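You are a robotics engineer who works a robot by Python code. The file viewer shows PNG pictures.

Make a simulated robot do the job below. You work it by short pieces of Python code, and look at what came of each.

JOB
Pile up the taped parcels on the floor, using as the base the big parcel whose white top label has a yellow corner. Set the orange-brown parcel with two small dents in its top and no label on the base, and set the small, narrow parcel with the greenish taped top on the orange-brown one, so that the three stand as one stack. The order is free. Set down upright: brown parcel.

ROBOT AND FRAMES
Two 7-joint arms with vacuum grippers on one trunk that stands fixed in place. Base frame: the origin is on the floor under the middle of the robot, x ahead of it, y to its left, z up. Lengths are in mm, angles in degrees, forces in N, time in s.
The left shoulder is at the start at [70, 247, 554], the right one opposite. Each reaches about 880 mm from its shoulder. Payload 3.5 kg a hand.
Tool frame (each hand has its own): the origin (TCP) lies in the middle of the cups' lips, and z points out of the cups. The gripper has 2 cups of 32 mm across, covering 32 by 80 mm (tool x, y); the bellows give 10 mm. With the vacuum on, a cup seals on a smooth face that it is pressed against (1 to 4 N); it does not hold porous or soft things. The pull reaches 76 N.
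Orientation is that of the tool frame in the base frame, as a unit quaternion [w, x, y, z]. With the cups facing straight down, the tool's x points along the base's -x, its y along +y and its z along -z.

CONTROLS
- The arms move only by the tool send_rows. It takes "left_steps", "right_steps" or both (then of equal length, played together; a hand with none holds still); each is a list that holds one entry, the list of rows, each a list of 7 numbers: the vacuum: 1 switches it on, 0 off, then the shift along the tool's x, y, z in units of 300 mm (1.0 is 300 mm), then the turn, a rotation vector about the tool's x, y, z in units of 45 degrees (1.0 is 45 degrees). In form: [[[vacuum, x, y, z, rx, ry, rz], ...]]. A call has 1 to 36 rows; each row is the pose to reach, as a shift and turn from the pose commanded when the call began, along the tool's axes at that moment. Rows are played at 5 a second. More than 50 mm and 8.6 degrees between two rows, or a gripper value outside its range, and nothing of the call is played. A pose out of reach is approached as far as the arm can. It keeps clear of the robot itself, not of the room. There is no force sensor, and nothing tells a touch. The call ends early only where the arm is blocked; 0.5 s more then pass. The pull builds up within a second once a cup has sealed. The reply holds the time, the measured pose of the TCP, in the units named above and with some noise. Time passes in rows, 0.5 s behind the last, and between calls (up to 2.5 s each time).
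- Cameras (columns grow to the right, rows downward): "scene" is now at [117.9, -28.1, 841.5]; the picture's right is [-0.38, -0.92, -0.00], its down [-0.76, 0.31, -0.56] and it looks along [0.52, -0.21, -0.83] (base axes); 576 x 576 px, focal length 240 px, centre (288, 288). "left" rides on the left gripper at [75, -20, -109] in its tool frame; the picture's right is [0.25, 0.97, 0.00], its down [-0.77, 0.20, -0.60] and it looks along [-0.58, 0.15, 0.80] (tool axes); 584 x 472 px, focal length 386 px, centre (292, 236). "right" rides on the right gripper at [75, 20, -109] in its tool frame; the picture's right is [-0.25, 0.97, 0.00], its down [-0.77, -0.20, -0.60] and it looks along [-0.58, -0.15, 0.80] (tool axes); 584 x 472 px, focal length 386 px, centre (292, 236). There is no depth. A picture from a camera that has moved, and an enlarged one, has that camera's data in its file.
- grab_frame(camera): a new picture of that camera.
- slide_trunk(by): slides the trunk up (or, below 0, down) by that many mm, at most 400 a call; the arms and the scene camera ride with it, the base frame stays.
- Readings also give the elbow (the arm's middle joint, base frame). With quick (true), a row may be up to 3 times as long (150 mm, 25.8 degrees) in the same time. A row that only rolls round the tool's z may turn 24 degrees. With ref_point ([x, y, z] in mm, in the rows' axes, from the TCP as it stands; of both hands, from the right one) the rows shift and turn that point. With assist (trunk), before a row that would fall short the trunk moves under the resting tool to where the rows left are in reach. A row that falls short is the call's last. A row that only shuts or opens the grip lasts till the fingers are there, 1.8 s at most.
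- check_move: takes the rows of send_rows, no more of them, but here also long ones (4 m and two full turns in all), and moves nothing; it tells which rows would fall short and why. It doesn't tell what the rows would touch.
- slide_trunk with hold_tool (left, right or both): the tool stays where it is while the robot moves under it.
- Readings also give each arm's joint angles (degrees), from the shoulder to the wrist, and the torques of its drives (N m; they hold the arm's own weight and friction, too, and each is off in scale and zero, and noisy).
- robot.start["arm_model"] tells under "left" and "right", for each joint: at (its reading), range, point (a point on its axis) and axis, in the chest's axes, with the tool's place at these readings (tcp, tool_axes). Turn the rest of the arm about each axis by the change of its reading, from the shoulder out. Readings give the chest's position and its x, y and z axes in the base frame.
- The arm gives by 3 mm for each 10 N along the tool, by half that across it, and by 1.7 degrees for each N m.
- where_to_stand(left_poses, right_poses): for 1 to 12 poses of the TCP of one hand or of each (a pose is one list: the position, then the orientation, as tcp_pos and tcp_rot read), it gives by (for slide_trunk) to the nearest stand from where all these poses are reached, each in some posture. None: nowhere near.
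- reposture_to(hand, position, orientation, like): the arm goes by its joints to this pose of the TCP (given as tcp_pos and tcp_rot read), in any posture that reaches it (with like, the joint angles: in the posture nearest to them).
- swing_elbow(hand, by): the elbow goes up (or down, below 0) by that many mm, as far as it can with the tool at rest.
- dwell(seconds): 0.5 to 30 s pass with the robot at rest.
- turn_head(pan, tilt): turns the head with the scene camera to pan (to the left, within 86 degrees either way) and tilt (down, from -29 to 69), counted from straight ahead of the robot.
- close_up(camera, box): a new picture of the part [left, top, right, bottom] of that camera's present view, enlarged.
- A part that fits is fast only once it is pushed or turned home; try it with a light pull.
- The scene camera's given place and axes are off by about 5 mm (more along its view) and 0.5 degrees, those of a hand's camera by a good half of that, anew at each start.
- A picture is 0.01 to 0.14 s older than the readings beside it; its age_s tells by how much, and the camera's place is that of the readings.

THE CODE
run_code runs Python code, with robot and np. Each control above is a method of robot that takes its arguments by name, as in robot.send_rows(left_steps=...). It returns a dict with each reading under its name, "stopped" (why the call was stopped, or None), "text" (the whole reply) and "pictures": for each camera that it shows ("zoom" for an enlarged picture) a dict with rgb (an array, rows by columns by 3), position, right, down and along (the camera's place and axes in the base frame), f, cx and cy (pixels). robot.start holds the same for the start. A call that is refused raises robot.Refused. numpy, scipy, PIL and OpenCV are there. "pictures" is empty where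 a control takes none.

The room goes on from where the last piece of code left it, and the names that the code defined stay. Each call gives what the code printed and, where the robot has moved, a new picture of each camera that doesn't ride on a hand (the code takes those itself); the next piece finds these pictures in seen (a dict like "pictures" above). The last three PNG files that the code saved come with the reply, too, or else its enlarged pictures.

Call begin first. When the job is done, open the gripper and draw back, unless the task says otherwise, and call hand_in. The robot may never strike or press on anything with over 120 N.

Request:
begin()

```text
The code runs in /workdir/runs/start0.
time: 0.0
left_tcp_pos: [519.9, -3.9, 412.0]
left_tcp_rot: [0.0, -0.001, 1.0, 0.001]
left_joint angles: [131.9, -4.0, 49.4, 90.9, 45.3, -41.1, 6.1]
left_joint torques: [20.36, 5.37, 3.24, -4.91, 0.14, -0.18, -0.05]
left_elbow: [345.9, 196.4, 775.7]
right_tcp_pos: [321.6, -465.9, 373.6]
right_tcp_rot: [0.0, 0.0, 1.0, 0.0]
right_joint angles: [159.2, 15.6, -38.9, 132.9, -1.7, -21.4, -40.8]
right_joint torques: [10.4, -8.91, -0.16, -2.66, -0.06, 0.02, 0.06]
right_elbow: [211.5, -361.3, 863.0]
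trunk travel left (down, up): [-50.0, 790.0]
chest position: [-1.2, -1.5, 554.3]
chest axes: [[1.0, 0.0, -0.0001], [0.0, 1.0, 0.0002], [0.0001, -0.0002, 1.0]]
head pan, tilt: [-22.4, 55.8]
at 0 s; pictures: scene
```

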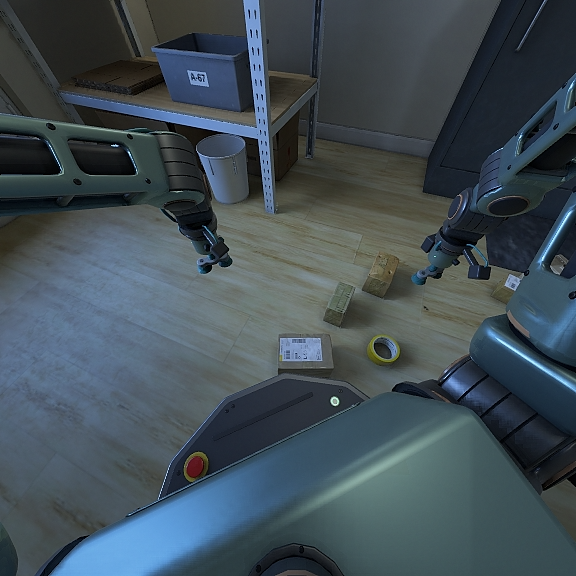

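```python
from PIL import Image
import json
print(robot.start.keys())
print(robot.start['arm_model'])
def save(p,name):
    Image.fromarray(np.asarray(p['rgb']).astype(np.uint8)).save(name)
r=robot.close_up(camera='scene',box=[260,230,420,390]); print(r['text']); save(r['pictures']['zoom'],'z1.png')
r=robot.grab_frame(camera='left'); print(r['text']); save(r['pictures']['left'],'l.png')
r=robot.grab_frame(camera='right'); print(r['text']); save(r['pictures']['right'],'r.png')
print({k:v for k,v in r['pictures']['right'].items() if k!='rgb'})
```

```text
dict_keys(['stopped', 'text', 'time', 'left_tcp_pos', 'left_tcp_rot', 'left_joint angles', 'left_joint torques', 'left_elbow', 'right_tcp_pos', 'right_tcp_rot', 'right_joint angles', 'right_joint torques', 'right_elbow', 'trunk travel left (down, up)', 'chest position', 'chest axes', 'head pan, tilt', 'pictures', 'arm_model'])
{'left': {'at': [131.87, -3.96, 49.4, 90.86, 45.31, -41.14, 6.14], 'range': [[-66.0, 170.0], [-23.0, 147.0], [-147.0, 147.0], [2.0, 144.0], [-84.0, 84.0], [-115.0, 115.0], [-172.0, 172.0]], 'point': [[69.9, 174.3, 0.1], [69.9, 246.8, 0.0], [149.5, 239.4, 71.4], [347.6, 198.6, 221.8], [469.2, 2.4, 106.7], [520.0, -3.1, 48.2], [520.0, -3.1, -6.8]], 'axis': [[0.0, -1.0, 0.0002], [-0.6675, 0.0001, 0.7446], [-0.7428, 0.069, -0.6659], [0.5404, 0.6491, -0.5354], [0.7487, -0.0804, 0.658], [-0.107, -0.9943, 0.0002], [-0.0001, 0.0002, 1.0]], 'slides': [False, False, False, False, False, False, False], 'tcp': [520.0, -3.1, -141.8], 'tool_axes': [[-1.0, 0.0, -0.0001], [0.0, 1.0, -0.0002], [0.0001, -0.0002, -1.0]]}, 'right': {'at': [159.19, 15.59, -38.86, 132.87, -1.69, -21.38, -40.76], 'range': [[-66.0, 170.0], [-23.0, 147.0], [-147.0, 147.0], [2.0, 144.0], [-84.0, 84.0], [-115.0, 115.0], [-172.0, 172.0]], 'point':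 [[69.9, -174.1, 0.1], [69.9, -246.6, 0.1], [106.6, -275.4, 96.6], [212.9, -361.3, 308.3], [300.6, -446.9, 81.3], [322.1, -465.4, 9.0], [322.1, -465.4, -46.0]], 'axis': [[0.0, -1.0, 0.0002], [0.9348, -0.0001, -0.3552], [0.3421, -0.2686, 0.9005], [0.6608, 0.7501, -0.0274], [-0.7052, 0.608, -0.3646], [-0.653, -0.7574, 0.0], [0.0001, -0.0001, -1.0]], 'slides': [False, False, False, False, False, False, False], 'tcp': [322.1, -465.4, -181.0], 'tool_axes': [[-1.0, 0.0, -0.0001], [0.0, 1.0, -0.0001], [0.0001, -0.0001, -1.0]]}}
3.60 times; it has an f, cx and cy of its own
taken
taken
{'position': array([ 247.2, -445.9,  482.6]), 'right': array([0.2526, 0.9676, 0.0012]), 'down': array([ 0.7707, -0.202 ,  0.6044]), 'along': array([ 0.585 , -0.1517, -0.7967]), 'f': 386.2, 'cx': 292.0, 'cy': 236.0, 'age_s': 0.051}
at 0 s; pictures: z1.png, l.png, r.png
```

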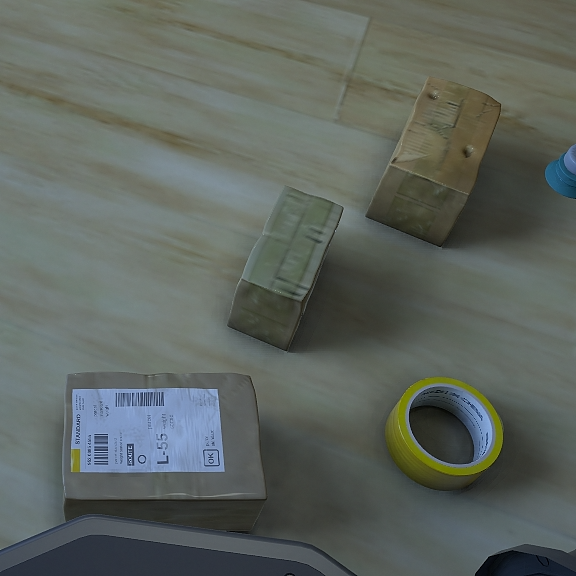

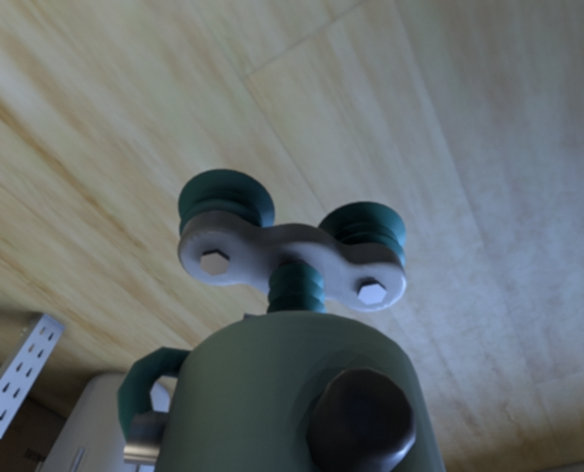

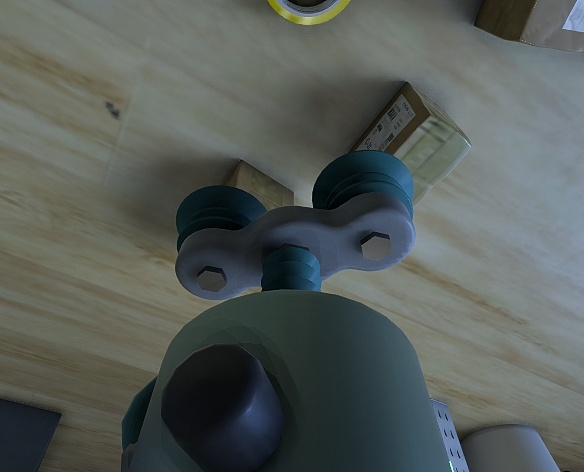

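```python
S0=robot.start['pictures']['scene']
print({k:v for k,v in S0.items() if k!='rgb'})
r=robot.close_up(camera='scene',box=[470,230,576,336]); save(r['pictures']['zoom'],'z1.png')
r=robot.turn_head(pan=-55,tilt=55); print(r['text']); print(r['pictures'].keys())
r=robot.grab_frame(camera='scene'); save(r['pictures']['scene'],'s1.png'); S1=r['pictures']['scene']
r=robot.turn_head(pan=25,tilt=55); 
r=robot.grab_frame(camera='scene'); save(r['pictures']['scene'],'s2.png'); S2=r['pictures']['scene']
r=robot.turn_head(pan=-30,tilt=60); 
```

```text
{'position': array([117.9, -28.1, 841.5]), 'right': array([-3.807e-01, -9.247e-01, -1.000e-04]), 'down': array([-0.7646,  0.3149, -0.5624]), 'along': array([ 0.5201, -0.214 , -0.8269]), 'f': 239.5, 'cx': 288.0, 'cy': 288.0, 'age_s': 0.019}
time: 1.4
left_tcp_pos: [519.9, -3.9, 412.0]
left_tcp_rot: [0.0, -0.001, 1.0, 0.001]
left_joint angles: [131.9, -4.0, 49.4, 90.9, 45.3, -41.1, 6.1]
left_joint torques: [20.45, 5.22, 3.28, -4.93, 0.09, -0.12, -0.09]
left_elbow: [345.9, 196.4, 775.7]
right_tcp_pos: [321.6, -465.9, 373.6]
right_tcp_rot: [0.0, 0.0, 1.0, 0.0]
right_joint angles: [159.2, 15.6, -38.9, 132.9, -1.7, -21.4, -40.8]
right_joint torques: [10.48, -8.87, -0.33, -2.94, 0.0, -0.01, -0.04]
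right_elbow: [214.0, -363.5, 863.4]
trunk travel left (down, up): [-50.0, 790.0]
chest position: [-1.2, -1.5, 554.3]
chest axes: [[1.0, 0.0, -0.0001], [0.0, 1.0, 0.0002], [0.0001, -0.0002, 1.0]]
head pan, tilt: [-55.1, 54.9]
dict_keys([])
at 5 s; pictures: scene, z1.png, s1.png, s2.png
```

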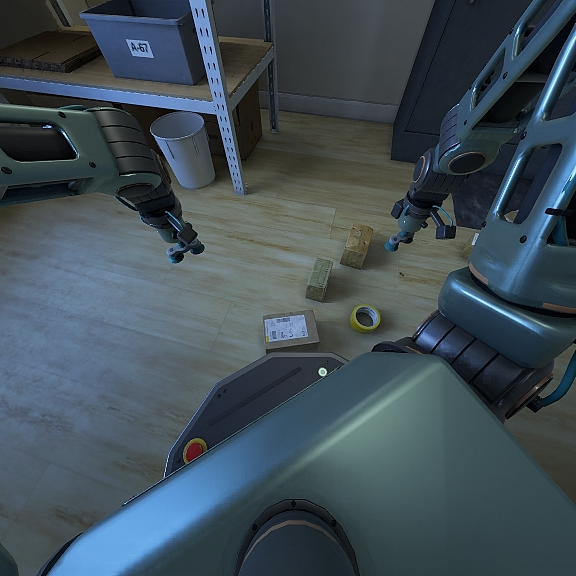

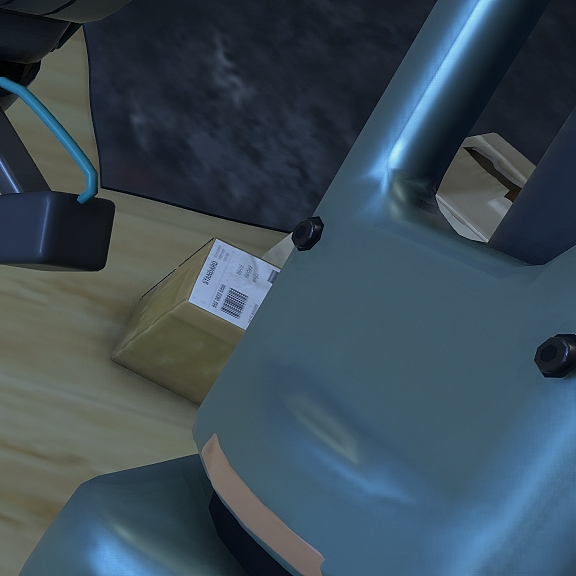

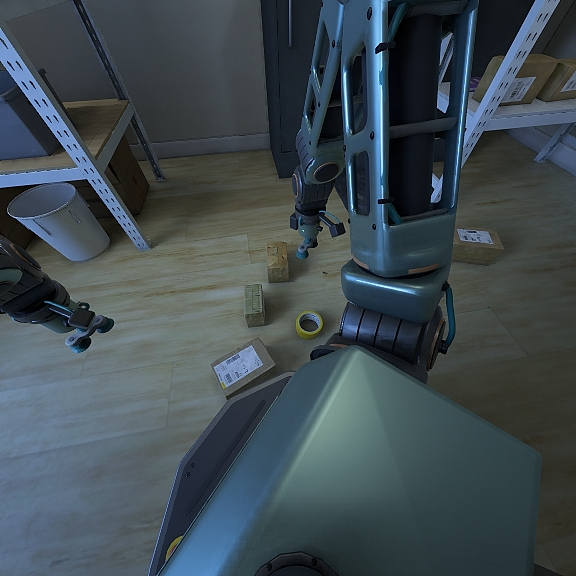

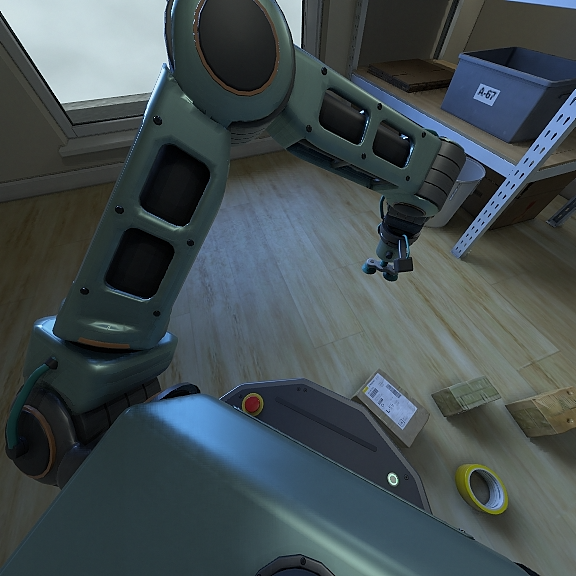

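```python
r=robot.turn_head(pan=-55,tilt=55)
r=robot.close_up(camera='scene',box=[430,200,526,296]); save(r['pictures']['zoom'],'z1.png')
r=robot.close_up(camera='scene',box=[225,225,335,335]); save(r['pictures']['zoom'],'z2.png'); ZA=r['pictures']['zoom']
r=robot.close_up(camera='scene',box=[195,315,291,411]); save(r['pictures']['zoom'],'z3.png'); ZB=r['pictures']['zoom']
print({k:v for k,v in ZA.items() if k!='rgb'})
print({k:v for k,v in ZB.items() if k!='rgb'})
```

```text
{'position': array([ 92.8, -60.9, 842.6]), 'right': array([-0.8183, -0.5749,  0.    ]), 'down': array([-0.4706,  0.6698, -0.5745]), 'along': array([ 0.3302, -0.4701, -0.8185]), 'f': 1254.1, 'cx': 329.9, 'cy': 329.9, 'age_s': 0.023}
{'position': array([ 92.8, -60.9, 842.6]), 'right': array([-0.8183, -0.5749,  0.    ]), 'down': array([-0.4706,  0.6698, -0.5745]), 'along': array([ 0.3302, -0.4701, -0.8185]), 'f': 1437.0, 'cx': 558.0, 'cy': -162.0, 'age_s': 0.023}
at 6 s; pictures: scene, z1.png, z2.png, z3.png
```

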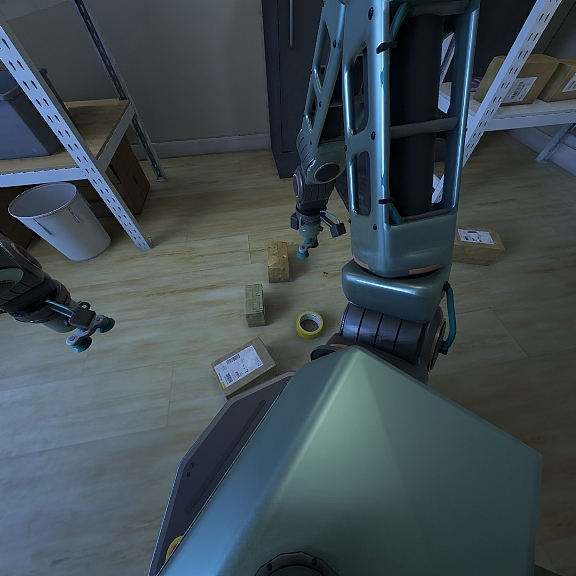

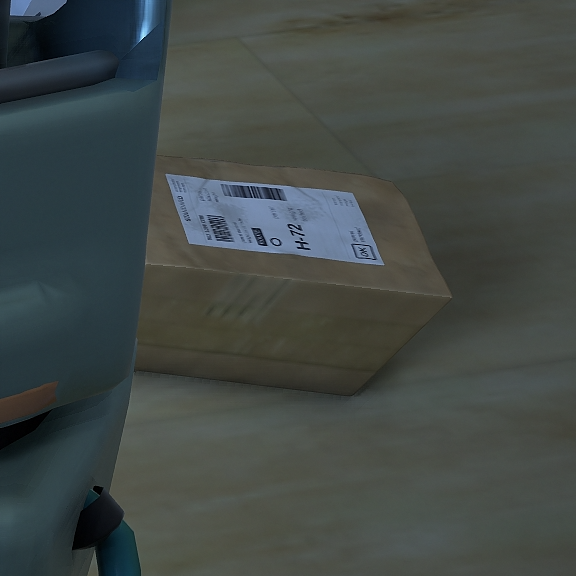

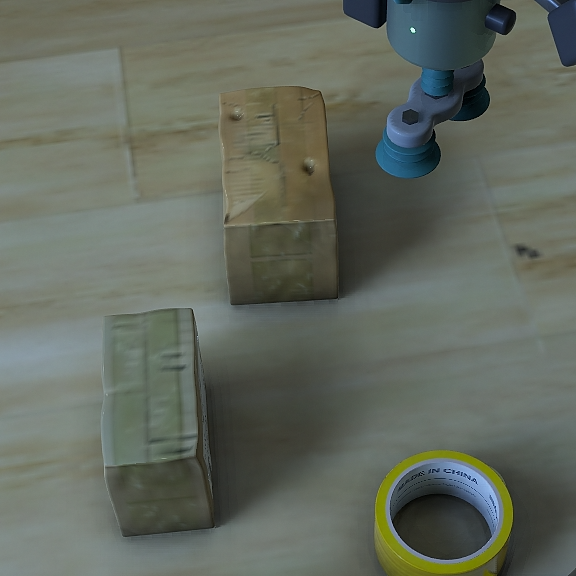

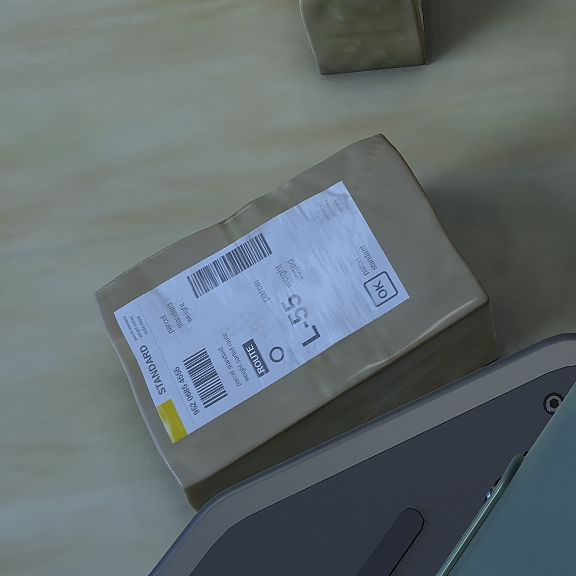

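```python
def ray(p,u,v):
    d=np.array(p['along'])+np.array(p['right'])*(u-p['cx'])/p['f']+np.array(p['down'])*(v-p['cy'])/p['f']
    return np.array(p['position'],float),d/np.linalg.norm(d)
def onz(p,u,v,z):
    o,d=ray(p,u,v); return o+d*(z-o[2])/d[2]
def proj(p,X):
    q=np.array(X,float)-p['position']; z=q@p['along']
    return np.array([p['cx']+p['f']*(q@p['right'])/z,p['cy']+p['f']*(q@p['down'])/z])
def height(p,bot,top):
    B=onz(p,*bot,0); o,d=ray(p,*top)
    t=((B-o)[:2]@d[:2])/(d[:2]@d[:2]); T=o+t*d
    return B,T
np.set_printoptions(precision=1,suppress=True)
print('orange',height(ZA,(231,304),(224,226)),height(ZA,(338,297),(334,220)))
print('green',height(ZA,(123,535),(106,467)),height(ZA,(214,527),(197,457)))
print('base',height(ZB,(497,358),(489,300)))
for h in (60,70,80):
  print(h)
  print([onz(ZA,*q,h) for q in [(224,226),(334,220),(322,90),(220,93)]])
  print([onz(ZA,*q,h) for q in [(106,467),(197,457),(192,308),(104,316)]])
  print([onz(ZB,*q,h) for q in [(185,487),(489,300),(382,133),(95,293)]])
```

```text
orange (array([ 515.3, -519.1,    0. ]), array([ 514.4, -519.8,  101. ])) (array([ 446.5, -576.2,    0. ]), array([ 449.5, -574.2,   99.6]))
green (array([ 451.3, -306.3,    0. ]), array([ 449.9, -308.2,  101.7])) (array([ 400.5, -349.9,    0. ]), array([ 402.8, -347.4,  106.6]))
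base (array([ 252.6, -227.8,    0. ]), array([ 252.9, -227.5,  106.6]))
60
[array([ 537.7, -545.2,   60. ]), array([ 468.5, -601.6,   60. ]), array([ 562.6, -717.6,   60. ]), array([ 633.8, -663. ,   60. ])]
[array([ 470.1, -322.2,   60. ]), array([ 422.4, -365.6,   60. ]), array([ 507.5, -466.1,   60. ]), array([ 558.1, -421.3,   60. ])]
[array([332.4, -74.2,  60. ]), array([ 263. , -238.1,   60. ]), array([ 371.8, -280. ,   60. ]), array([ 440.8, -117.8,   60. ])]
70
[array([ 532.1, -539. ,   70. ]), array([ 463.7, -594.6,   70. ]), array([ 556.6, -709.2,   70. ]), array([ 626.9, -655.3,   70. ])]
[array([ 465.2, -318.8,   70. ]), array([ 418.2, -361.7,   70. ]), array([ 502.2, -460.9,   70. ]), array([ 552.1, -416.7,   70. ])]
[array([329.4, -74.1,  70. ]), array([ 260.8, -235.8,   70. ]), array([ 368.2, -277.2,   70. ]), array([ 436.4, -117.1,   70. ])]
80
[array([ 526.4, -532.8,   80. ]), array([ 458.9, -587.7,   80. ]), array([ 550.6, -700.8,   80. ]), array([ 620. , -647.6,   80. ])]
[array([ 460.4, -315.5,   80. ]), array([ 414. , -357.8,   80. ]), array([ 496.9, -455.7,   80. ]), array([ 546.2, -412.1,   80. ])]
[array([326.3, -73.9,  80. ]), array([ 258.7, -233.6,   80. ]), array([ 364.6, -274.4,   80. ]), array([ 431.9, -116.4,   80. ])]
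at 6 s; pictures: none, as the robot has not moved
```

```python
from scipy.spatial.transform import Rotation as Rot
R0=np.diag([-1.,1,-1])
def q2R(q): return Rot.from_quat([q[1],q[2],q[3],q[0]]).as_matrix()
def Ryaw(a): return Rot.from_euler('z',a,degrees=True).as_matrix()@R0
def R2q(R):
    q=Rot.from_matrix(R).as_quat(); return [q[3],q[0],q[1],q[2]]
last=robot.dwell(seconds=0.5)
vac={'left':0,'right':0}
def pose(h='right'): return np.array(last[h+'_tcp_pos'],float),q2R(last[h+'_tcp_rot'])
def mkrows(h,P,R,step=35,astep=7,v=None,ease=True):
    p0,Rr=pose(h)
    if R is None: R=Rr
    d=Rr.T@(np.array(P,float)-p0); rv=Rot.from_matrix(Rr.T@R).as_rotvec(degrees=True)
    n=max(np.linalg.norm(d)/step,np.linalg.norm(rv)/astep,1)
    n=int(np.ceil(n*(1.57 if ease else 1)))
    n=min(n,36)
    s=np.arange(1,n+1)/n
    if ease: s=(1-np.cos(np.pi*s))/2
    v=vac[h] if v is None else v
    return [[v]+list(d*k/300)+list(rv*k/45) for k in s]
def show(r,h='right'):
    R=q2R(r[h+'_tcp_rot']); 
    print('t',r['time'],'pos',r[h+'_tcp_pos'],'yaw %.1f'%(np.degrees(np.arctan2(R[1,1],R[0,1]))-90),'tilt %.1f'%np.degrees(np.arccos(min(1,-R[2,2]))),'stop',r['stopped'],'\n  q',r[h+'_joint angles'],'tq',r[h+'_joint torques'],'elb',r[h+'_elbow'],'chest',r['chest position'])
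def move(P,R=None,h='right',**k):
    global last
    rows=mkrows(h,P,R,**k)
    last=robot.send_rows(**{h+'_steps':[rows]})
    show(last,h); return last
def check(P,R=None,h='right',**k):
    rows=mkrows(h,P,R,**k)
    print(robot.check_move(**{h+'_steps':[rows]})['text'])
def grab(c,name):
    p=robot.grab_frame(camera=c)['pictures'][c]; save(p,name); return p
def zoom(c,box,name):
    p=robot.close_up(camera=c,box=box)['pictures']['zoom']; save(p,name); return p
for P,y in (([527,-602,330],39),([527,-602,95],39),([468,-376,95],41),([336,-171,200],-23),([336,-171,400],-23)):
    check(P,Ryaw(y))
print(robot.where_to_stand(right_poses=[[527,-602,95]+R2q(Ryaw(39)),[468,-376,95]+R2q(Ryaw(41)),[336,-171,200]+R2q(Ryaw(-23)),[336,-171,380]+R2q(Ryaw(-23))])['text'])
```

```text
every row is in reach
every row is in reach
every row is in reach
every row is in reach
right hand would fall short: row 7, 8, 9, 10, 11, 12 (row 7: joint 4 at its end (1 is at the shoulder); short by 11.0 mm and 1.0 degrees; another posture of the arm reaches the last pose; with assist the robot looks for a place from which the rows are in reach)
by: 0.0
at 7 s; pictures: scene
```

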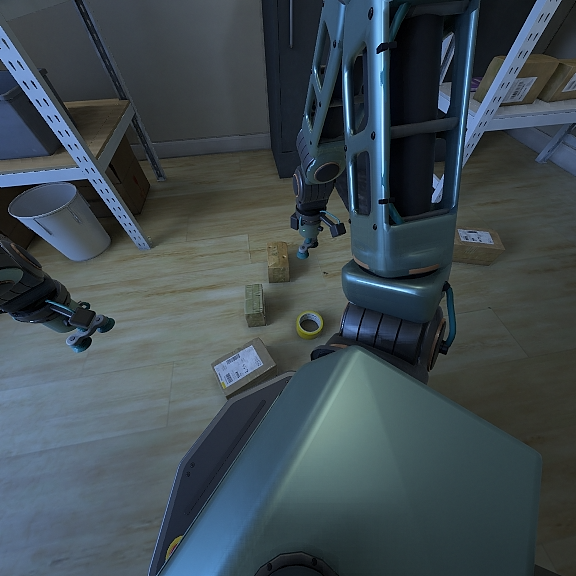

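```python
move([560,-570,340],Ryaw(39))
A1=grab('right','a1.png')
move([610,-530,280],Ryaw(39))
A2=grab('right','a2.png')
```

```text
t 9.5 pos [559.9, -569.7, 338.7] yaw 38.8 tilt 0.1 stop None 
  q [126.8, 24.5, -26.4, 74.2, -11.7, -48.6, -64.5] tq [20.69, -8.75, -1.19, -5.27, -0.02, 0.05, 0.02] elb [342.9, -408.0, 722.8] chest [-1.2, -1.5, 554.3]
t 10.7 pos [610.6, -528.6, 282.0] yaw 39.2 tilt 0.2 stop None 
  q [115.4, 22.7, -18.1, 64.8, -10.6, -48.3, -59.2] tq [22.64, -4.85, -0.86, -5.52, -0.12, 0.07, -0.02] elb [376.4, -393.4, 667.8] chest [-1.2, -1.5, 554.3]
at 11 s; pictures: scene, a1.png, a2.png
```

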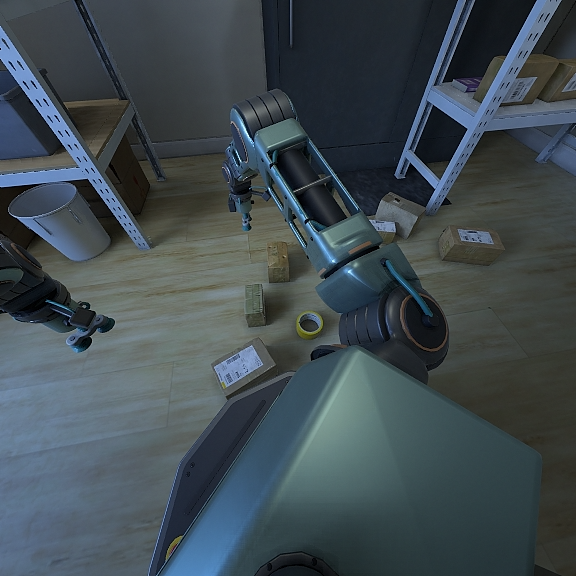

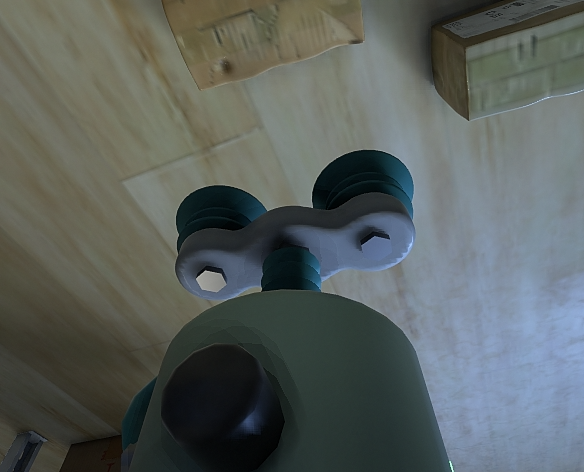

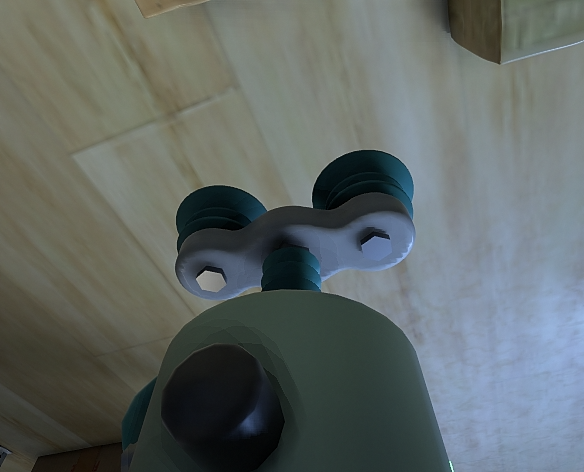

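```python
zoom('scene',[360,170,510,320],'z1.png')
move([497,-625,320],Ryaw(39))
A3=grab('right','a3.png')
move([490,-620,230],Ryaw(39))
A4=grab('right','a4.png')
```

```text
t 12.5 pos [497.0, -625.2, 317.8] yaw 39.3 tilt 0.1 stop None 
  q [128.3, 29.5, -34.1, 78.6, -15.1, -43.7, -71.5] tq [18.07, -10.84, -1.42, -4.95, -0.04, 0.03, 0.03] elb [323.7, -438.5, 721.6] chest [-1.2, -1.6, 554.3]
t 13.7 pos [491.3, -622.5, 229.5] yaw 38.6 tilt 0.1 stop None 
  q [117.4, 32.4, -28.9, 76.6, -15.3, -36.0, -70.4] tq [19.16, -8.03, -2.12, -4.49, -0.03, 0.04, 0.01] elb [341.1, -452.7, 665.8] chest [-1.2, -1.5, 554.3]
at 14 s; pictures: scene, z1.png, a3.png, a4.png
```

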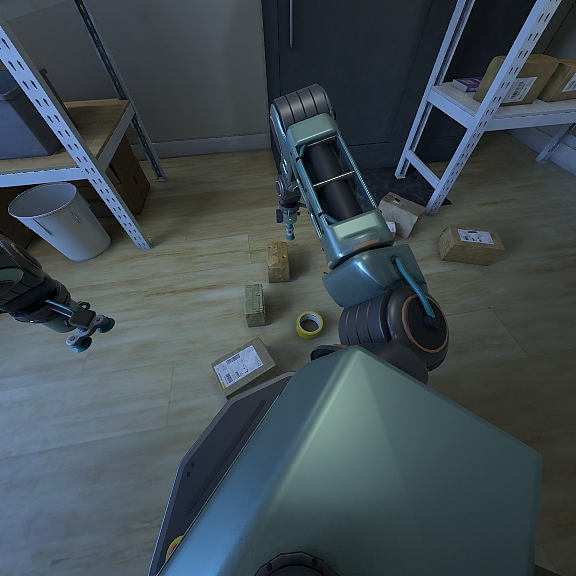

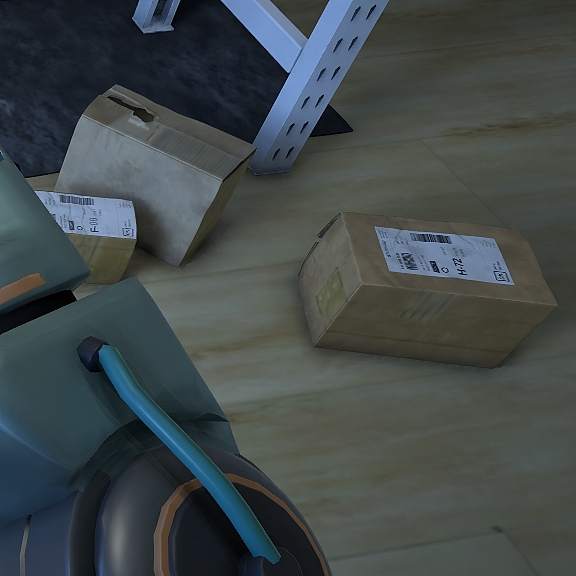

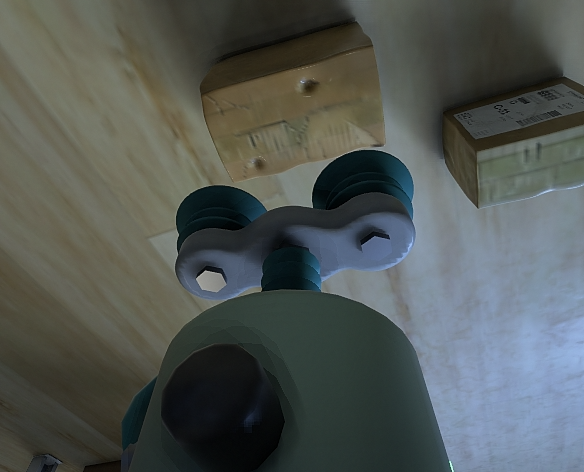

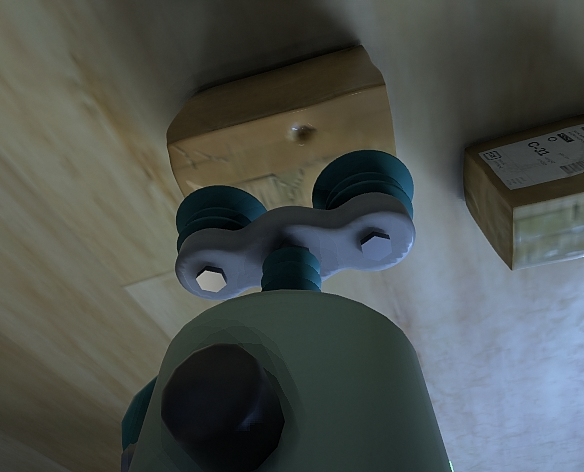

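```python
def tri(*obs):
    A=np.zeros((3,3));b=np.zeros(3)
    for p,u,v in obs:
        o,d=ray(p,u,v); M=np.eye(3)-np.outer(d,d); A+=M; b+=M@o
    X=np.linalg.solve(A,b)
    return X,[np.round(proj(p,X)-[u,v],1) for p,u,v in obs]
print('dent1',tri((ZA,236,114),(A1,224,66),(A3,258,163)))
print('dent2',tri((ZA,309,165),(A3,308,88),(A4,301,134)))
print('c near-left',tri((ZA,224,226),(A1,363,41),(A3,385,144)))
print('c near-right',tri((ZA,334,220),(A3,373,46),(A4,385,84)))
print('c far-left',tri((ZA,220,93),(A1,199,90),(A2,144,17),(A3,233,182)))
print('c far-right',tri((ZA,322,90),(A3,201,95),(A4,167,145)))
print('green far right',tri((ZA,192,308),(A1,466,47),(A3,477,152),(A4,513,208)))
print('green far left',tri((ZA,104,316),(A1,469,120),(A2,500,64),(A3,478,208),(A4,511,270)))
move([438,-400,320],Ryaw(41))
G1=grab('right','a1.png')
move([455,-385,240],Ryaw(41))
G2=grab('right','a2.png')
zoom('right',[150,0,450,240],'z1.png')
```

```text
dent1 (array([ 586.1, -620.3,  100. ]), [array([-5.7, -2.8]), array([ 0.7, -3.8]), array([-0.5, -2.5])])
dent2 (array([ 504.1, -607.8,  101.7]), [array([-6.8, -3.6]), array([ 0.7, -4.6]), array([ 0.7, -4.2])])
c near-left (array([ 522.2, -521.8,   96.4]), [array([-5.9, -2.3]), array([ 0.8, -3.4]), array([-0.1, -2.8])])
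c near-right (array([ 456.2, -574.6,   97.6]), [array([-6.7, -2.5]), array([ 1.1, -3.9]), array([ 0.3, -5.1])])
c far-left (array([ 616.3, -634.6,   96.3]), [array([-7.4, -3.5]), array([ 0.3, -2.6]), array([-0. , -3.4]), array([-0.4, -2.9])])
c far-right (array([ 546.5, -685.2,   99.9]), [array([-6.9, -4.6]), array([ 1.1, -4.2]), array([ 0.2, -5.5])])
green far right (array([ 492. , -443.6,  102.6]), [array([-7.9, -4.2]), array([ 0.5, -2. ]), array([ 1. , -2.7]), array([ 0.8, -3.6])])
green far left (array([ 540.3, -401.1,  102.5]), [array([-8.3, -4.4]), array([ 0.1, -1.5]), array([ 1.2, -3.4]), array([ 0.6, -1.4]), array([ 0.1, -2.4])])
t 16.4 pos [435.5, -398.0, 321.3] yaw 41.1 tilt 0.1 stop None 
  q [141.1, 8.5, -23.3, 120.2, -8.9, -20.6, -61.4] tq [16.46, -5.36, -0.79, -2.82, -0.03, -0.07, 0.04] elb [311.3, -313.6, 810.1] chest [-1.2, -1.5, 554.5]
t 17.6 pos [455.1, -384.4, 238.3] yaw 41.1 tilt 0.2 stop None 
  q [127.5, 10.2, -18.1, 113.9, -8.7, -13.3, -58.1] tq [18.47, -3.69, -1.49, -1.7, -0.11, 0.12, -0.05] elb [366.7, -317.8, 743.1] chest [-1.2, -1.5, 554.5]
at 18 s; pictures: scene, a1.png, a2.png, z1.png
```

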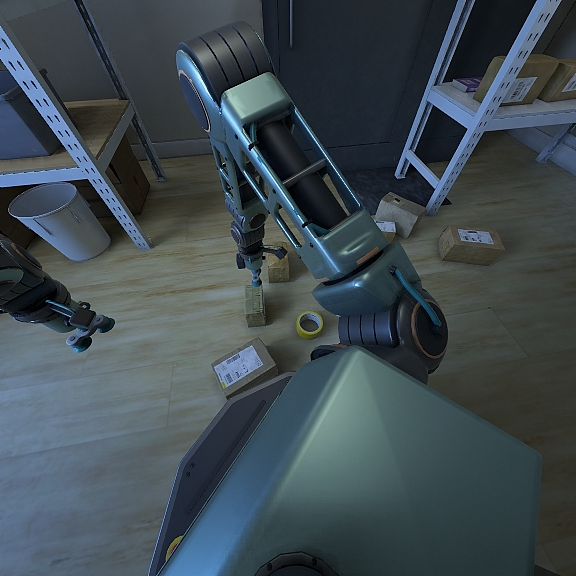

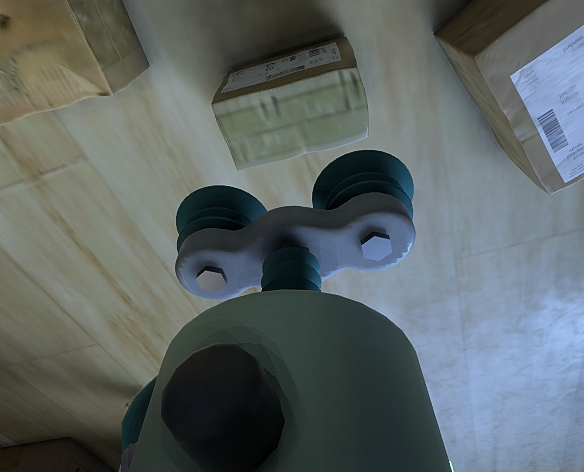

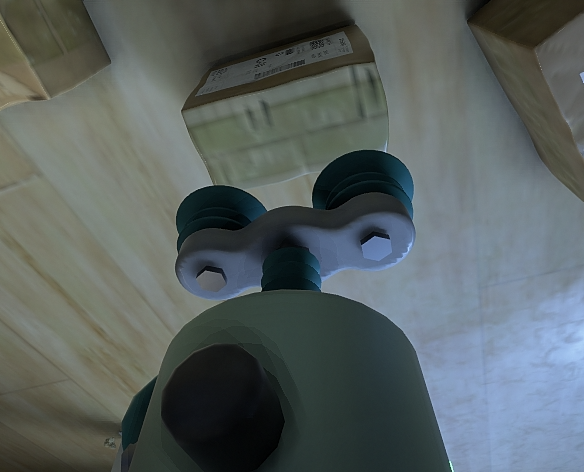

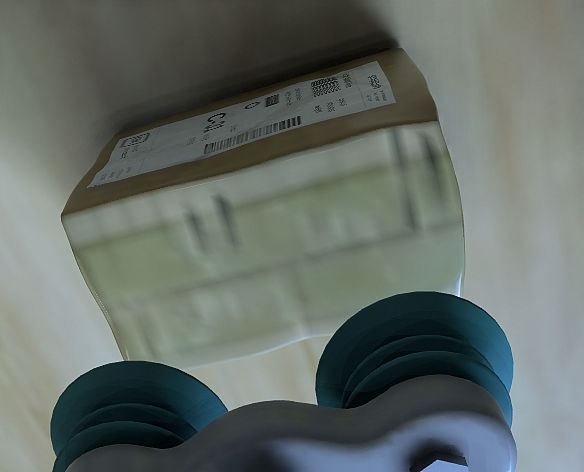

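```python
print('g1',tri((G1,212,104),(G2,182,111),(A1,466,47),(A3,477,152),(A4,513,208)))
print('g2',tri((G1,238,170),(A1,469,120),(A2,500,64),(A3,478,208),(A4,511,270)))
print('g3',tri((G1,358,67),(G2,375,62),(ZA,197,457)))
print('g4',tri((G1,367,138),(ZA,106,467)))
print('o',tri((G1,110,95),(G2,48,99),(A1,363,41),(A3,385,144)))
print([onz(G1,*q,102) for q in [(212,104),(238,170),(358,67),(367,138)]])
print([onz(A3,*q,98) for q in [(385,144),(373,46),(233,182),(201,95)]])
p,R=pose()
print('cups',proj(G2,p+R@[0,24,0]),proj(G2,p+R@[0,-24,0]), proj(G2,p+R@[16,24,0]),proj(G2,p+R@[16,-24,0]))
move([500,200,420],Ryaw(0),h='left')
check([340,-200,300],Ryaw(-23))
print('shelf post',onz(S0,272,213,0))
```

```text
g1 (array([ 493.5, -444.7,  105.7]), [array([0.3, 0.3]), array([-0.4,  0.2]), array([-0.3,  0. ]), array([ 0.3, -0.3]), array([ 0.2, -0.1])])
g2 (array([ 541.4, -402.1,  105. ]), [array([0.6, 0.2]), array([-0.6,  0.1]), array([ 0.6, -1.6]), array([0. , 0.5]), array([-0.4,  0.2])])
g3 (array([ 413.1, -349.9,   95.6]), [array([ 0.2, -3.7]), array([ 0.9, -5.5]), array([-8.1, -2.4])])
g4 (array([ 458.9, -309.9,   94.8]), [array([ 1.3, -5.8]), array([-6.8, -3.5])])
o (array([ 523.8, -522.8,  103.5]), [array([ 1.2, -0.7]), array([-1.4, -1.2]), array([ 0.1, -0.2]), array([-0.5,  1.6])])
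[array([ 494.8, -445.1,  102. ]), array([ 543.1, -402.4,  102. ]), array([ 414.6, -350.1,  102. ]), array([ 462. , -310.7,  102. ])]
[array([ 523.9, -520.9,   98. ]), array([ 458.8, -574. ,   98. ]), array([ 618.1, -633.3,   98. ]), array([ 550.8, -685.1,   98. ])]
cups [365.2 207.9] [231.  236.3] [357.9 166.3] [214.4 199.3]
t 19.9 pos [502.3, 200.5, 419.9] yaw 0.1 tilt 0.0 stop None 
  q [141.4, 20.3, 36.1, 110.5, 45.3, -34.5, -9.1] tq [18.47, -1.6, 3.53, -4.03, 0.19, -0.21, -0.07] elb [303.8, 353.7, 804.9] chest [-1.2, -1.4, 553.8]
every row is in reach
shelf post [1132.9 -352.4    0. ]
at 20 s; pictures: scene
```

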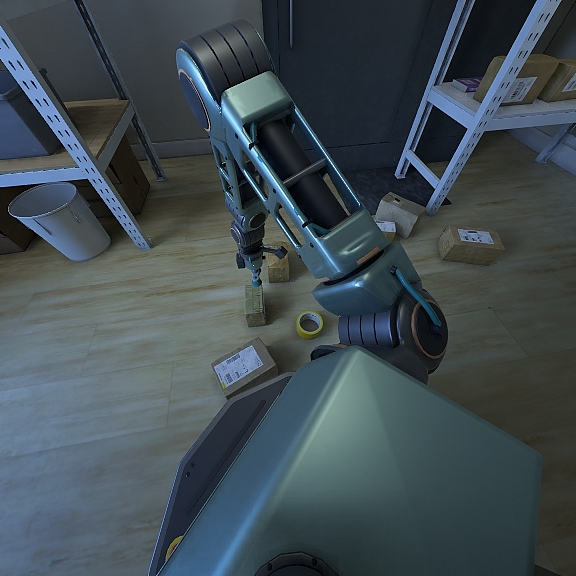

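```python
check([320,-170,310],Ryaw(-23))
move([360,-220,300],Ryaw(-23))
B1=grab('right','a1.png')
move([320,-170,300],Ryaw(-23))
B2=grab('right','a2.png')
```

```text
right hand would fall short: row 13, 14, 15 (row 13: joint 4 at its end (1 is at the shoulder); short by 6.0 mm and 1.0 degrees; the last pose is in reach with the trunk moved by 50.0 mm; with assist the robot looks for a place from which the rows are in reach)
t 23.2 pos [361.1, -220.9, 298.8] yaw -23.0 tilt 0.5 stop None 
  q [143.2, -3.7, 4.0, 139.5, -0.2, -3.5, 28.4] tq [13.94, 1.26, -0.46, -0.87, -0.12, -0.04, -0.03] elb [307.7, -220.4, 818.7] chest [-1.2, -1.4, 553.8]
t 24.2 pos [326.3, -175.7, 300.3] yaw -23.0 tilt 0.2 stop None 
  q [145.1, -9.4, 12.1, 143.8, -0.7, -0.4, 38.3] tq [12.97, 2.82, -0.25, -0.29, -0.18, 0.05, 0.07] elb [297.1, -182.8, 824.7] chest [-1.2, -1.4, 553.8]
at 24 s; pictures: scene, a1.png, a2.png
```

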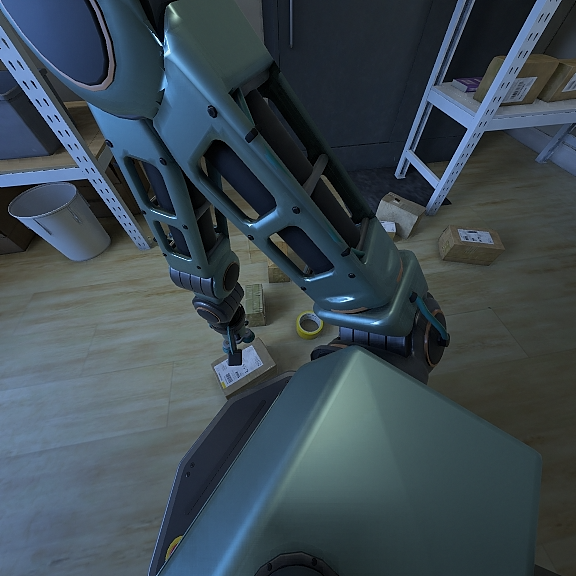

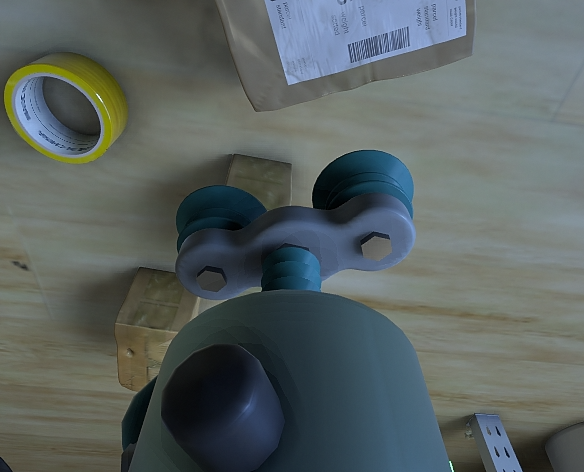

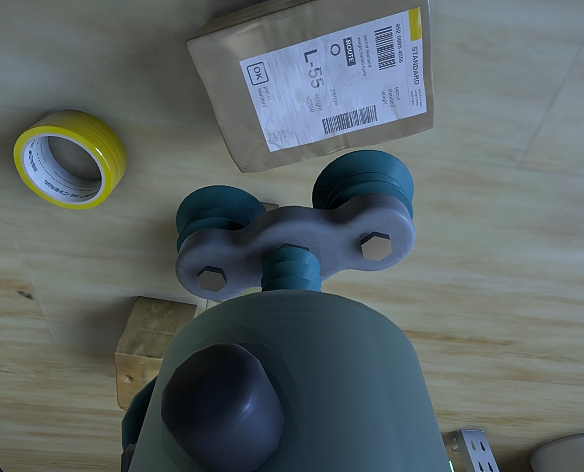

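```python
print('lab1',tri((B1,288,85),(B2,270,152)),tri((B1,288,85),(B2,270,152),(ZB,342,181)))
print('lab2',tri((B1,466,35),(B2,427,112)),tri((B1,466,35),(B2,427,112),(ZB,114,313)))
print('c1',tri((B1,256,111),(B2,242,172)),tri((B1,256,111),(B2,242,172),(ZB,382,133)))
print('c2',tri((B1,472,55),(B2,433,127)),tri((B1,472,55),(B2,433,127),(ZB,95,293)))
print('floor corner',tri((G1,435,35),(G2,468,21)))
print('c1 w G1',tri((B1,256,111),(B2,242,172),(G1,550,194)))
print('lab w G1',tri((B1,288,85),(B2,270,152),(G1,565,182)))
print('lab OK corner', tri((B2,239,62),(G1,510,76)),tri((B2,239,62),(G1,510,76),(ZB,410,297)))
print('c0', tri((B2,186,41),(G1,475,56),(G2,535,49)))
for h in (104,108,112):
  print(h,[onz(B2,*q,h) for q in [(186,41),(242,172),(433,127)]],[onz(ZB,*q,h) for q in [(185,487),(489,300),(382,133),(95,293)]])
```

```text
lab1 (array([ 366.3, -231.3,  100. ]), [array([0.1, 0. ]), array([-0., -0.])]) (array([ 371.9, -239.5,   71.8]), [array([-3. ,  1.6]), array([-1.5, -3.5]), array([-7.8, -1.4])])
lab2 (array([ 418.2, -108.1,   97. ]), [array([0.6, 0.2]), array([-0.4, -0.2])]) (array([ 407.4, -111.2,  114.8]), [array([-0.9, -5.5]), array([-4. , -0.8]), array([-10. ,  -5.3])])
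c1 (array([ 367.8, -265.9,   94.3]), [array([-0.,  0.]), array([ 0., -0.])]) (array([ 374.9, -278.5,   61.2]), [array([-2.4,  1.8]), array([-1. , -3.5]), array([-6. , -1.7])])
c2 (array([ 434.8, -109.4,   93.9]), [array([0.2, 0.1]), array([-0.1, -0.1])]) (array([ 421. , -113. ,  116.8]), [array([-0.5, -5.8]), array([-3.6,  0.1]), array([-8.7, -5. ])])
floor corner (array([ 368.9, -271.1,   -2. ]), [array([-0.2, -0.6]), array([0.2, 0.8])])
c1 w G1 (array([ 363.4, -227.6,  201.2]), [array([31.5, 19.8]), array([22.1, 40. ]), array([ 45.4, -70.3])])
lab w G1 (array([ 363.7, -208.5,  184.1]), [array([26.3, 15.1]), array([17.7, 31.6]), array([ 33.4, -55.1])])
lab OK corner (array([ 333. , -211.3,   52.7]), [array([27. , 27.9]), array([ 22.9, -36.9])]) (array([ 323.7, -213.3,   44.2]), [array([19.4, 18.2]), array([ 24.7, -50.3]), array([-33.7, -14.3])])
c0 (array([ 330.2, -239.7,   43.8]), [array([55.6, 62.5]), array([ 31.9, -37.9]), array([ 33.7, -50.8])])
104 [array([ 261.6, -223.1,  104. ]), array([ 364.6, -261.7,  104. ]), array([ 429.5, -109.9,  104. ])] [array([319. , -73.5, 104. ]), array([ 253.4, -228.1,  104. ]), array([ 356.1, -267.7,  104. ]), array([ 421.2, -114.6,  104. ])]
108 [array([ 261.7, -221.8,  108. ]), array([ 363.3, -260. ,  108. ]), array([ 427.4, -110.2,  108. ])] [array([317.7, -73.4, 108. ]), array([ 252.6, -227.2,  108. ]), array([ 354.7, -266.6,  108. ]), array([ 419.5, -114.3,  108. ])]
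112 [array([ 261.7, -220.6,  112. ]), array([ 362. , -258.2,  112. ]), array([ 425.2, -110.4,  112. ])] [array([316.5, -73.3, 112. ]), array([ 251.7, -226.3,  112. ]), array([ 353.2, -265.5,  112. ]), array([ 417.7, -114.1,  112. ])]
at 24 s; pictures: none, as the robot has not moved
```

```python
print('lab1',tri((B1,288,85),(B2,270,152),(G1,510,76)))
print('lab2',tri((B1,466,35),(B2,427,112),(G1,565,182)))
print('c1',tri((B1,256,111),(B2,242,172),(G1,475,56),(G2,535,49)))
print('c2',tri((B1,472,55),(B2,433,127),(G1,550,194)))
h=100
c=[onz(B2,*q,h) for q in [(186,41),(242,172),(433,127)]]
print(c,(c[0]+c[2])/2)
cz=np.array([onz(ZB,*q,h) for q in [(185,487),(489,300),(382,133),(95,293)]]); print(cz,cz.mean(0))
lab=np.array([onz(B2,*q,h) for q in [(239,62),(270,152),(427,112),(420,7)]]); print(lab,lab.mean(0))
for a,b in ((c[1],c[2]),(cz[1],cz[0]),(cz[2],cz[3]),(lab[1],lab[2]),(lab[0],lab[3])): print(np.degrees(np.arctan2(*(b-a)[[1,0]])))
oc=np.array([onz(A3,*q,102) for q in [(385,144),(373,46),(201,95),(233,182)]]); print(oc,oc.mean(0))
for a,b in ((oc[3],oc[0]),(oc[2],oc[1])): print(np.degrees(np.arctan2(*(b-a)[[1,0]])))
print('dents',tri((A1,224,66),(A3,258,163)),tri((A3,308,88),(A4,301,134)))
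gc=np.array([onz(G1,*q,104) for q in [(367,138),(358,67),(212,104),(238,170)]]); print(gc,gc.mean(0))
for a,b in ((gc[3],gc[0]),(gc[2],gc[1])): print(np.degrees(np.arctan2(*(b-a)[[1,0]])))
```

```text
lab1 (array([ 366.5, -232.2,   97. ]), [array([-0.6, -0.1]), array([-0.5, -0.7]), array([-0.5,  1.5])])
lab2 (array([ 417.1, -108.4,   97.2]), [array([-0.4, -0.7]), array([-1.4, -0.9]), array([-0.6,  1.9])])
c1 (array([ 367.3, -266.4,   93.6]), [array([-0.7, -0.3]), array([-0.6, -0.4]), array([0.5, 1.7]), array([-1.4, -0. ])])
c2 (array([ 433.1, -109.9,   96. ]), [array([-0.3, -0.8]), array([-0.8, -0.4]), array([-0.4,  1.3])])
[array([ 261.6, -224.3,  100. ]), array([ 365.9, -263.5,  100. ]), array([ 431.6, -109.7,  100. ])] [ 346.6 -167.   100. ]
[[ 320.2  -73.6  100. ]
 [ 254.3 -229.   100. ]
 [ 357.5 -268.8  100. ]
 [ 423.  -114.9  100. ]] [ 338.8 -171.6  100. ]
[[ 295.9 -203.3  100. ]
 [ 366.3 -231.3  100. ]
 [ 417.1 -108.   100. ]
 [ 346.3  -79.2  100. ]] [ 356.4 -155.4  100. ]
66.83850340252663
67.04226799105072
66.94493249784199
67.61141951166158
67.90168352475051
[[ 522.8 -522.6  102. ]
 [ 458.5 -575.   102. ]
 [ 549.3 -684.8  102. ]
 [ 615.8 -633.6  102. ]] [ 536.6 -604.   102. ]
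129.96591282351122
129.61676373411504
dents (array([ 588.7, -619.5,  100.2]), [array([ 0.7, -0.3]), array([-0.6,  0.2])]) (array([ 509.4, -605.6,   94.4]), [array([-0.1, -0. ]), array([0.1, 0. ])])
[[ 461.4 -311.4  104. ]
 [ 414.3 -350.6  104. ]
 [ 494.  -445.1  104. ]
 [ 542.  -402.6  104. ]] [ 477.9 -377.4  104. ]
131.48531454209564
130.1772773697078
at 24 s; pictures: none, as the robot has not moved
```

```python
move([450,-420,280],Ryaw(15))
move([538,-602,200],Ryaw(40))
H1=grab('right','a1.png')
move([538,-602,130],Ryaw(40),step=25)
H2=grab('right','a2.png')
zoom('scene',[235,205,331,301],'z1.png')
print('dent2',tri((A3,308,88),(A4,301,134)), proj(H1,[507,-606,99]),proj(H2,[507,-606,99]))
```

```text
t 27.3 pos [451.0, -422.4, 278.6] yaw 14.8 tilt 0.1 stop None 
  q [135.0, 15.0, -20.0, 114.4, -4.2, -18.8, -37.9] tq [17.37, -6.31, -0.53, -2.35, 0.03, 0.11, 0.08] elb [331.8, -348.6, 773.0] chest [-1.2, -1.5, 553.8]
t 29.7 pos [536.6, -599.5, 200.4] yaw 39.8 tilt 0.2 stop None 
  q [108.8, 30.4, -23.2, 66.8, -16.6, -38.8, -64.8] tq [20.75, -4.77, -1.61, -4.54, -0.04, 0.07, -0.05] elb [364.1, -438.9, 624.9] chest [-1.2, -1.5, 553.8]
t 31.1 pos [537.9, -602.2, 129.7] yaw 40.3 tilt 0.3 stop None 
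  q [96.8, 32.4, -17.5, 57.8, -17.4, -36.6, -63.6] tq [20.29, -2.77, -1.69, -4.4, -0.02, 0.11, -0.02] elb [368.6, -449.5, 557.9] chest [-1.2, -1.5, 553.8]
dent2 (array([ 509.4, -605.6,   94.4]), [array([-0.1, -0. ]), array([0.1, 0. ])]) [305.1  57.8] [321.1 107.6]
at 31 s; pictures: scene, a1.png, a2.png, z1.png
```

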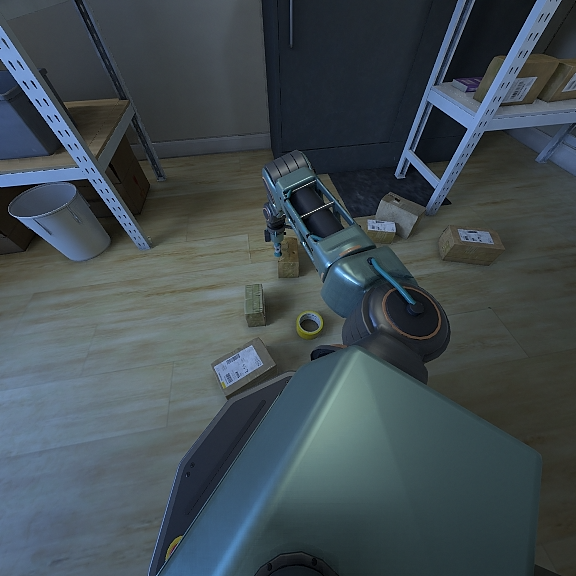

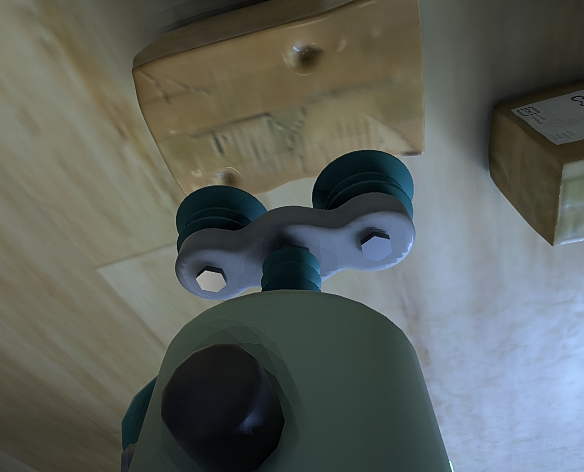

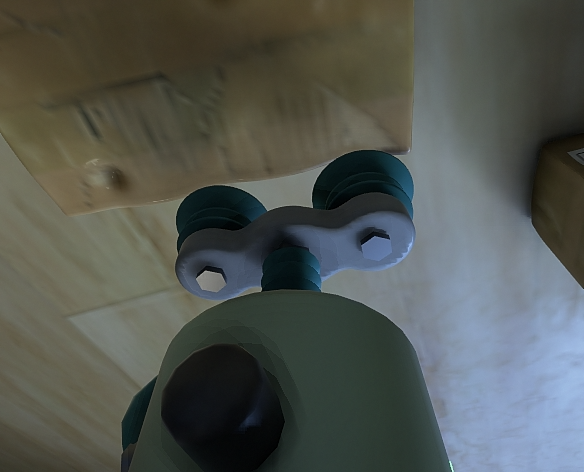

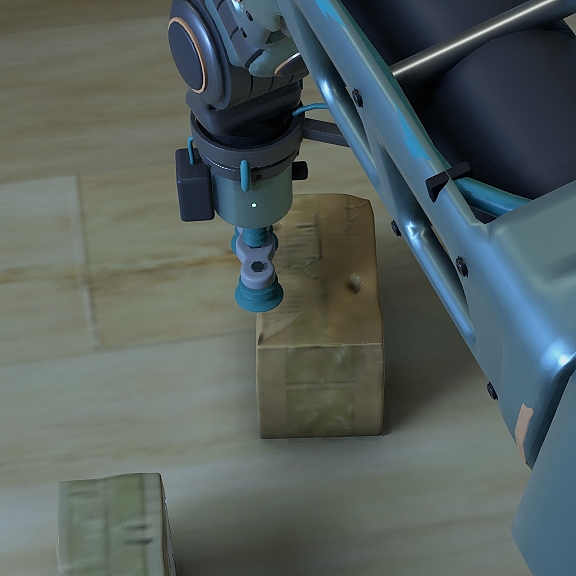

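```python
Z1=zoom('scene',[235,205,331,301],'z1.png')
print(height(Z1,(260,438),(257,345)),height(Z1,(383,435),(383,343)))
print('H2 corners',onz(H2,411,152,101),onz(H2,66,214,101),'dent1',onz(H2,104,178,99))
print('H1 corners',onz(H1,423,153,101),onz(H1,133,70,101),'dent1',onz(H1,228,179,99))
move([538,-602,230],Ryaw(40),step=25)
H3=grab('right','a1.png')
move([480,-650,280],Ryaw(40),step=25)
H4=grab('right','a2.png')
```

```text
(array([ 498.5, -564.2,    0. ]), array([ 497.4, -565.1,  103.6])) (array([ 425.8, -618.7,    0. ]), array([ 429.1, -616.7,  102.2]))
H2 corners [ 506.7 -567.4  101. ] [ 594.  -683.5  101. ] dent1 [ 570.5 -672.1   99. ]
H1 corners [ 523.8 -520.8  101. ] [ 549.2 -683.5  101. ] dent1 [ 589.4 -618.3   99. ]
t 32.9 pos [539.6, -602.7, 230.5] yaw 40.0 tilt 0.0 stop None 
  q [112.9, 29.6, -25.8, 68.6, -17.5, -40.4, -65.0] tq [19.73, -5.84, -1.69, -5.46, -0.1, -0.09, 0.08] elb [361.0, -434.5, 646.4] chest [-1.2, -1.4, 553.8]
t 34.5 pos [481.0, -649.5, 280.5] yaw 40.0 tilt 0.2 stop None 
  q [122.8, 32.5, -36.1, 75.6, -20.2, -40.9, -71.5] tq [16.86, -9.98, -2.03, -5.4, 0.03, -0.07, 0.0] elb [329.7, -451.1, 689.5] chest [-1.2, -1.5, 553.8]
at 34 s; pictures: scene, z1.png, a1.png, a2.png
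```

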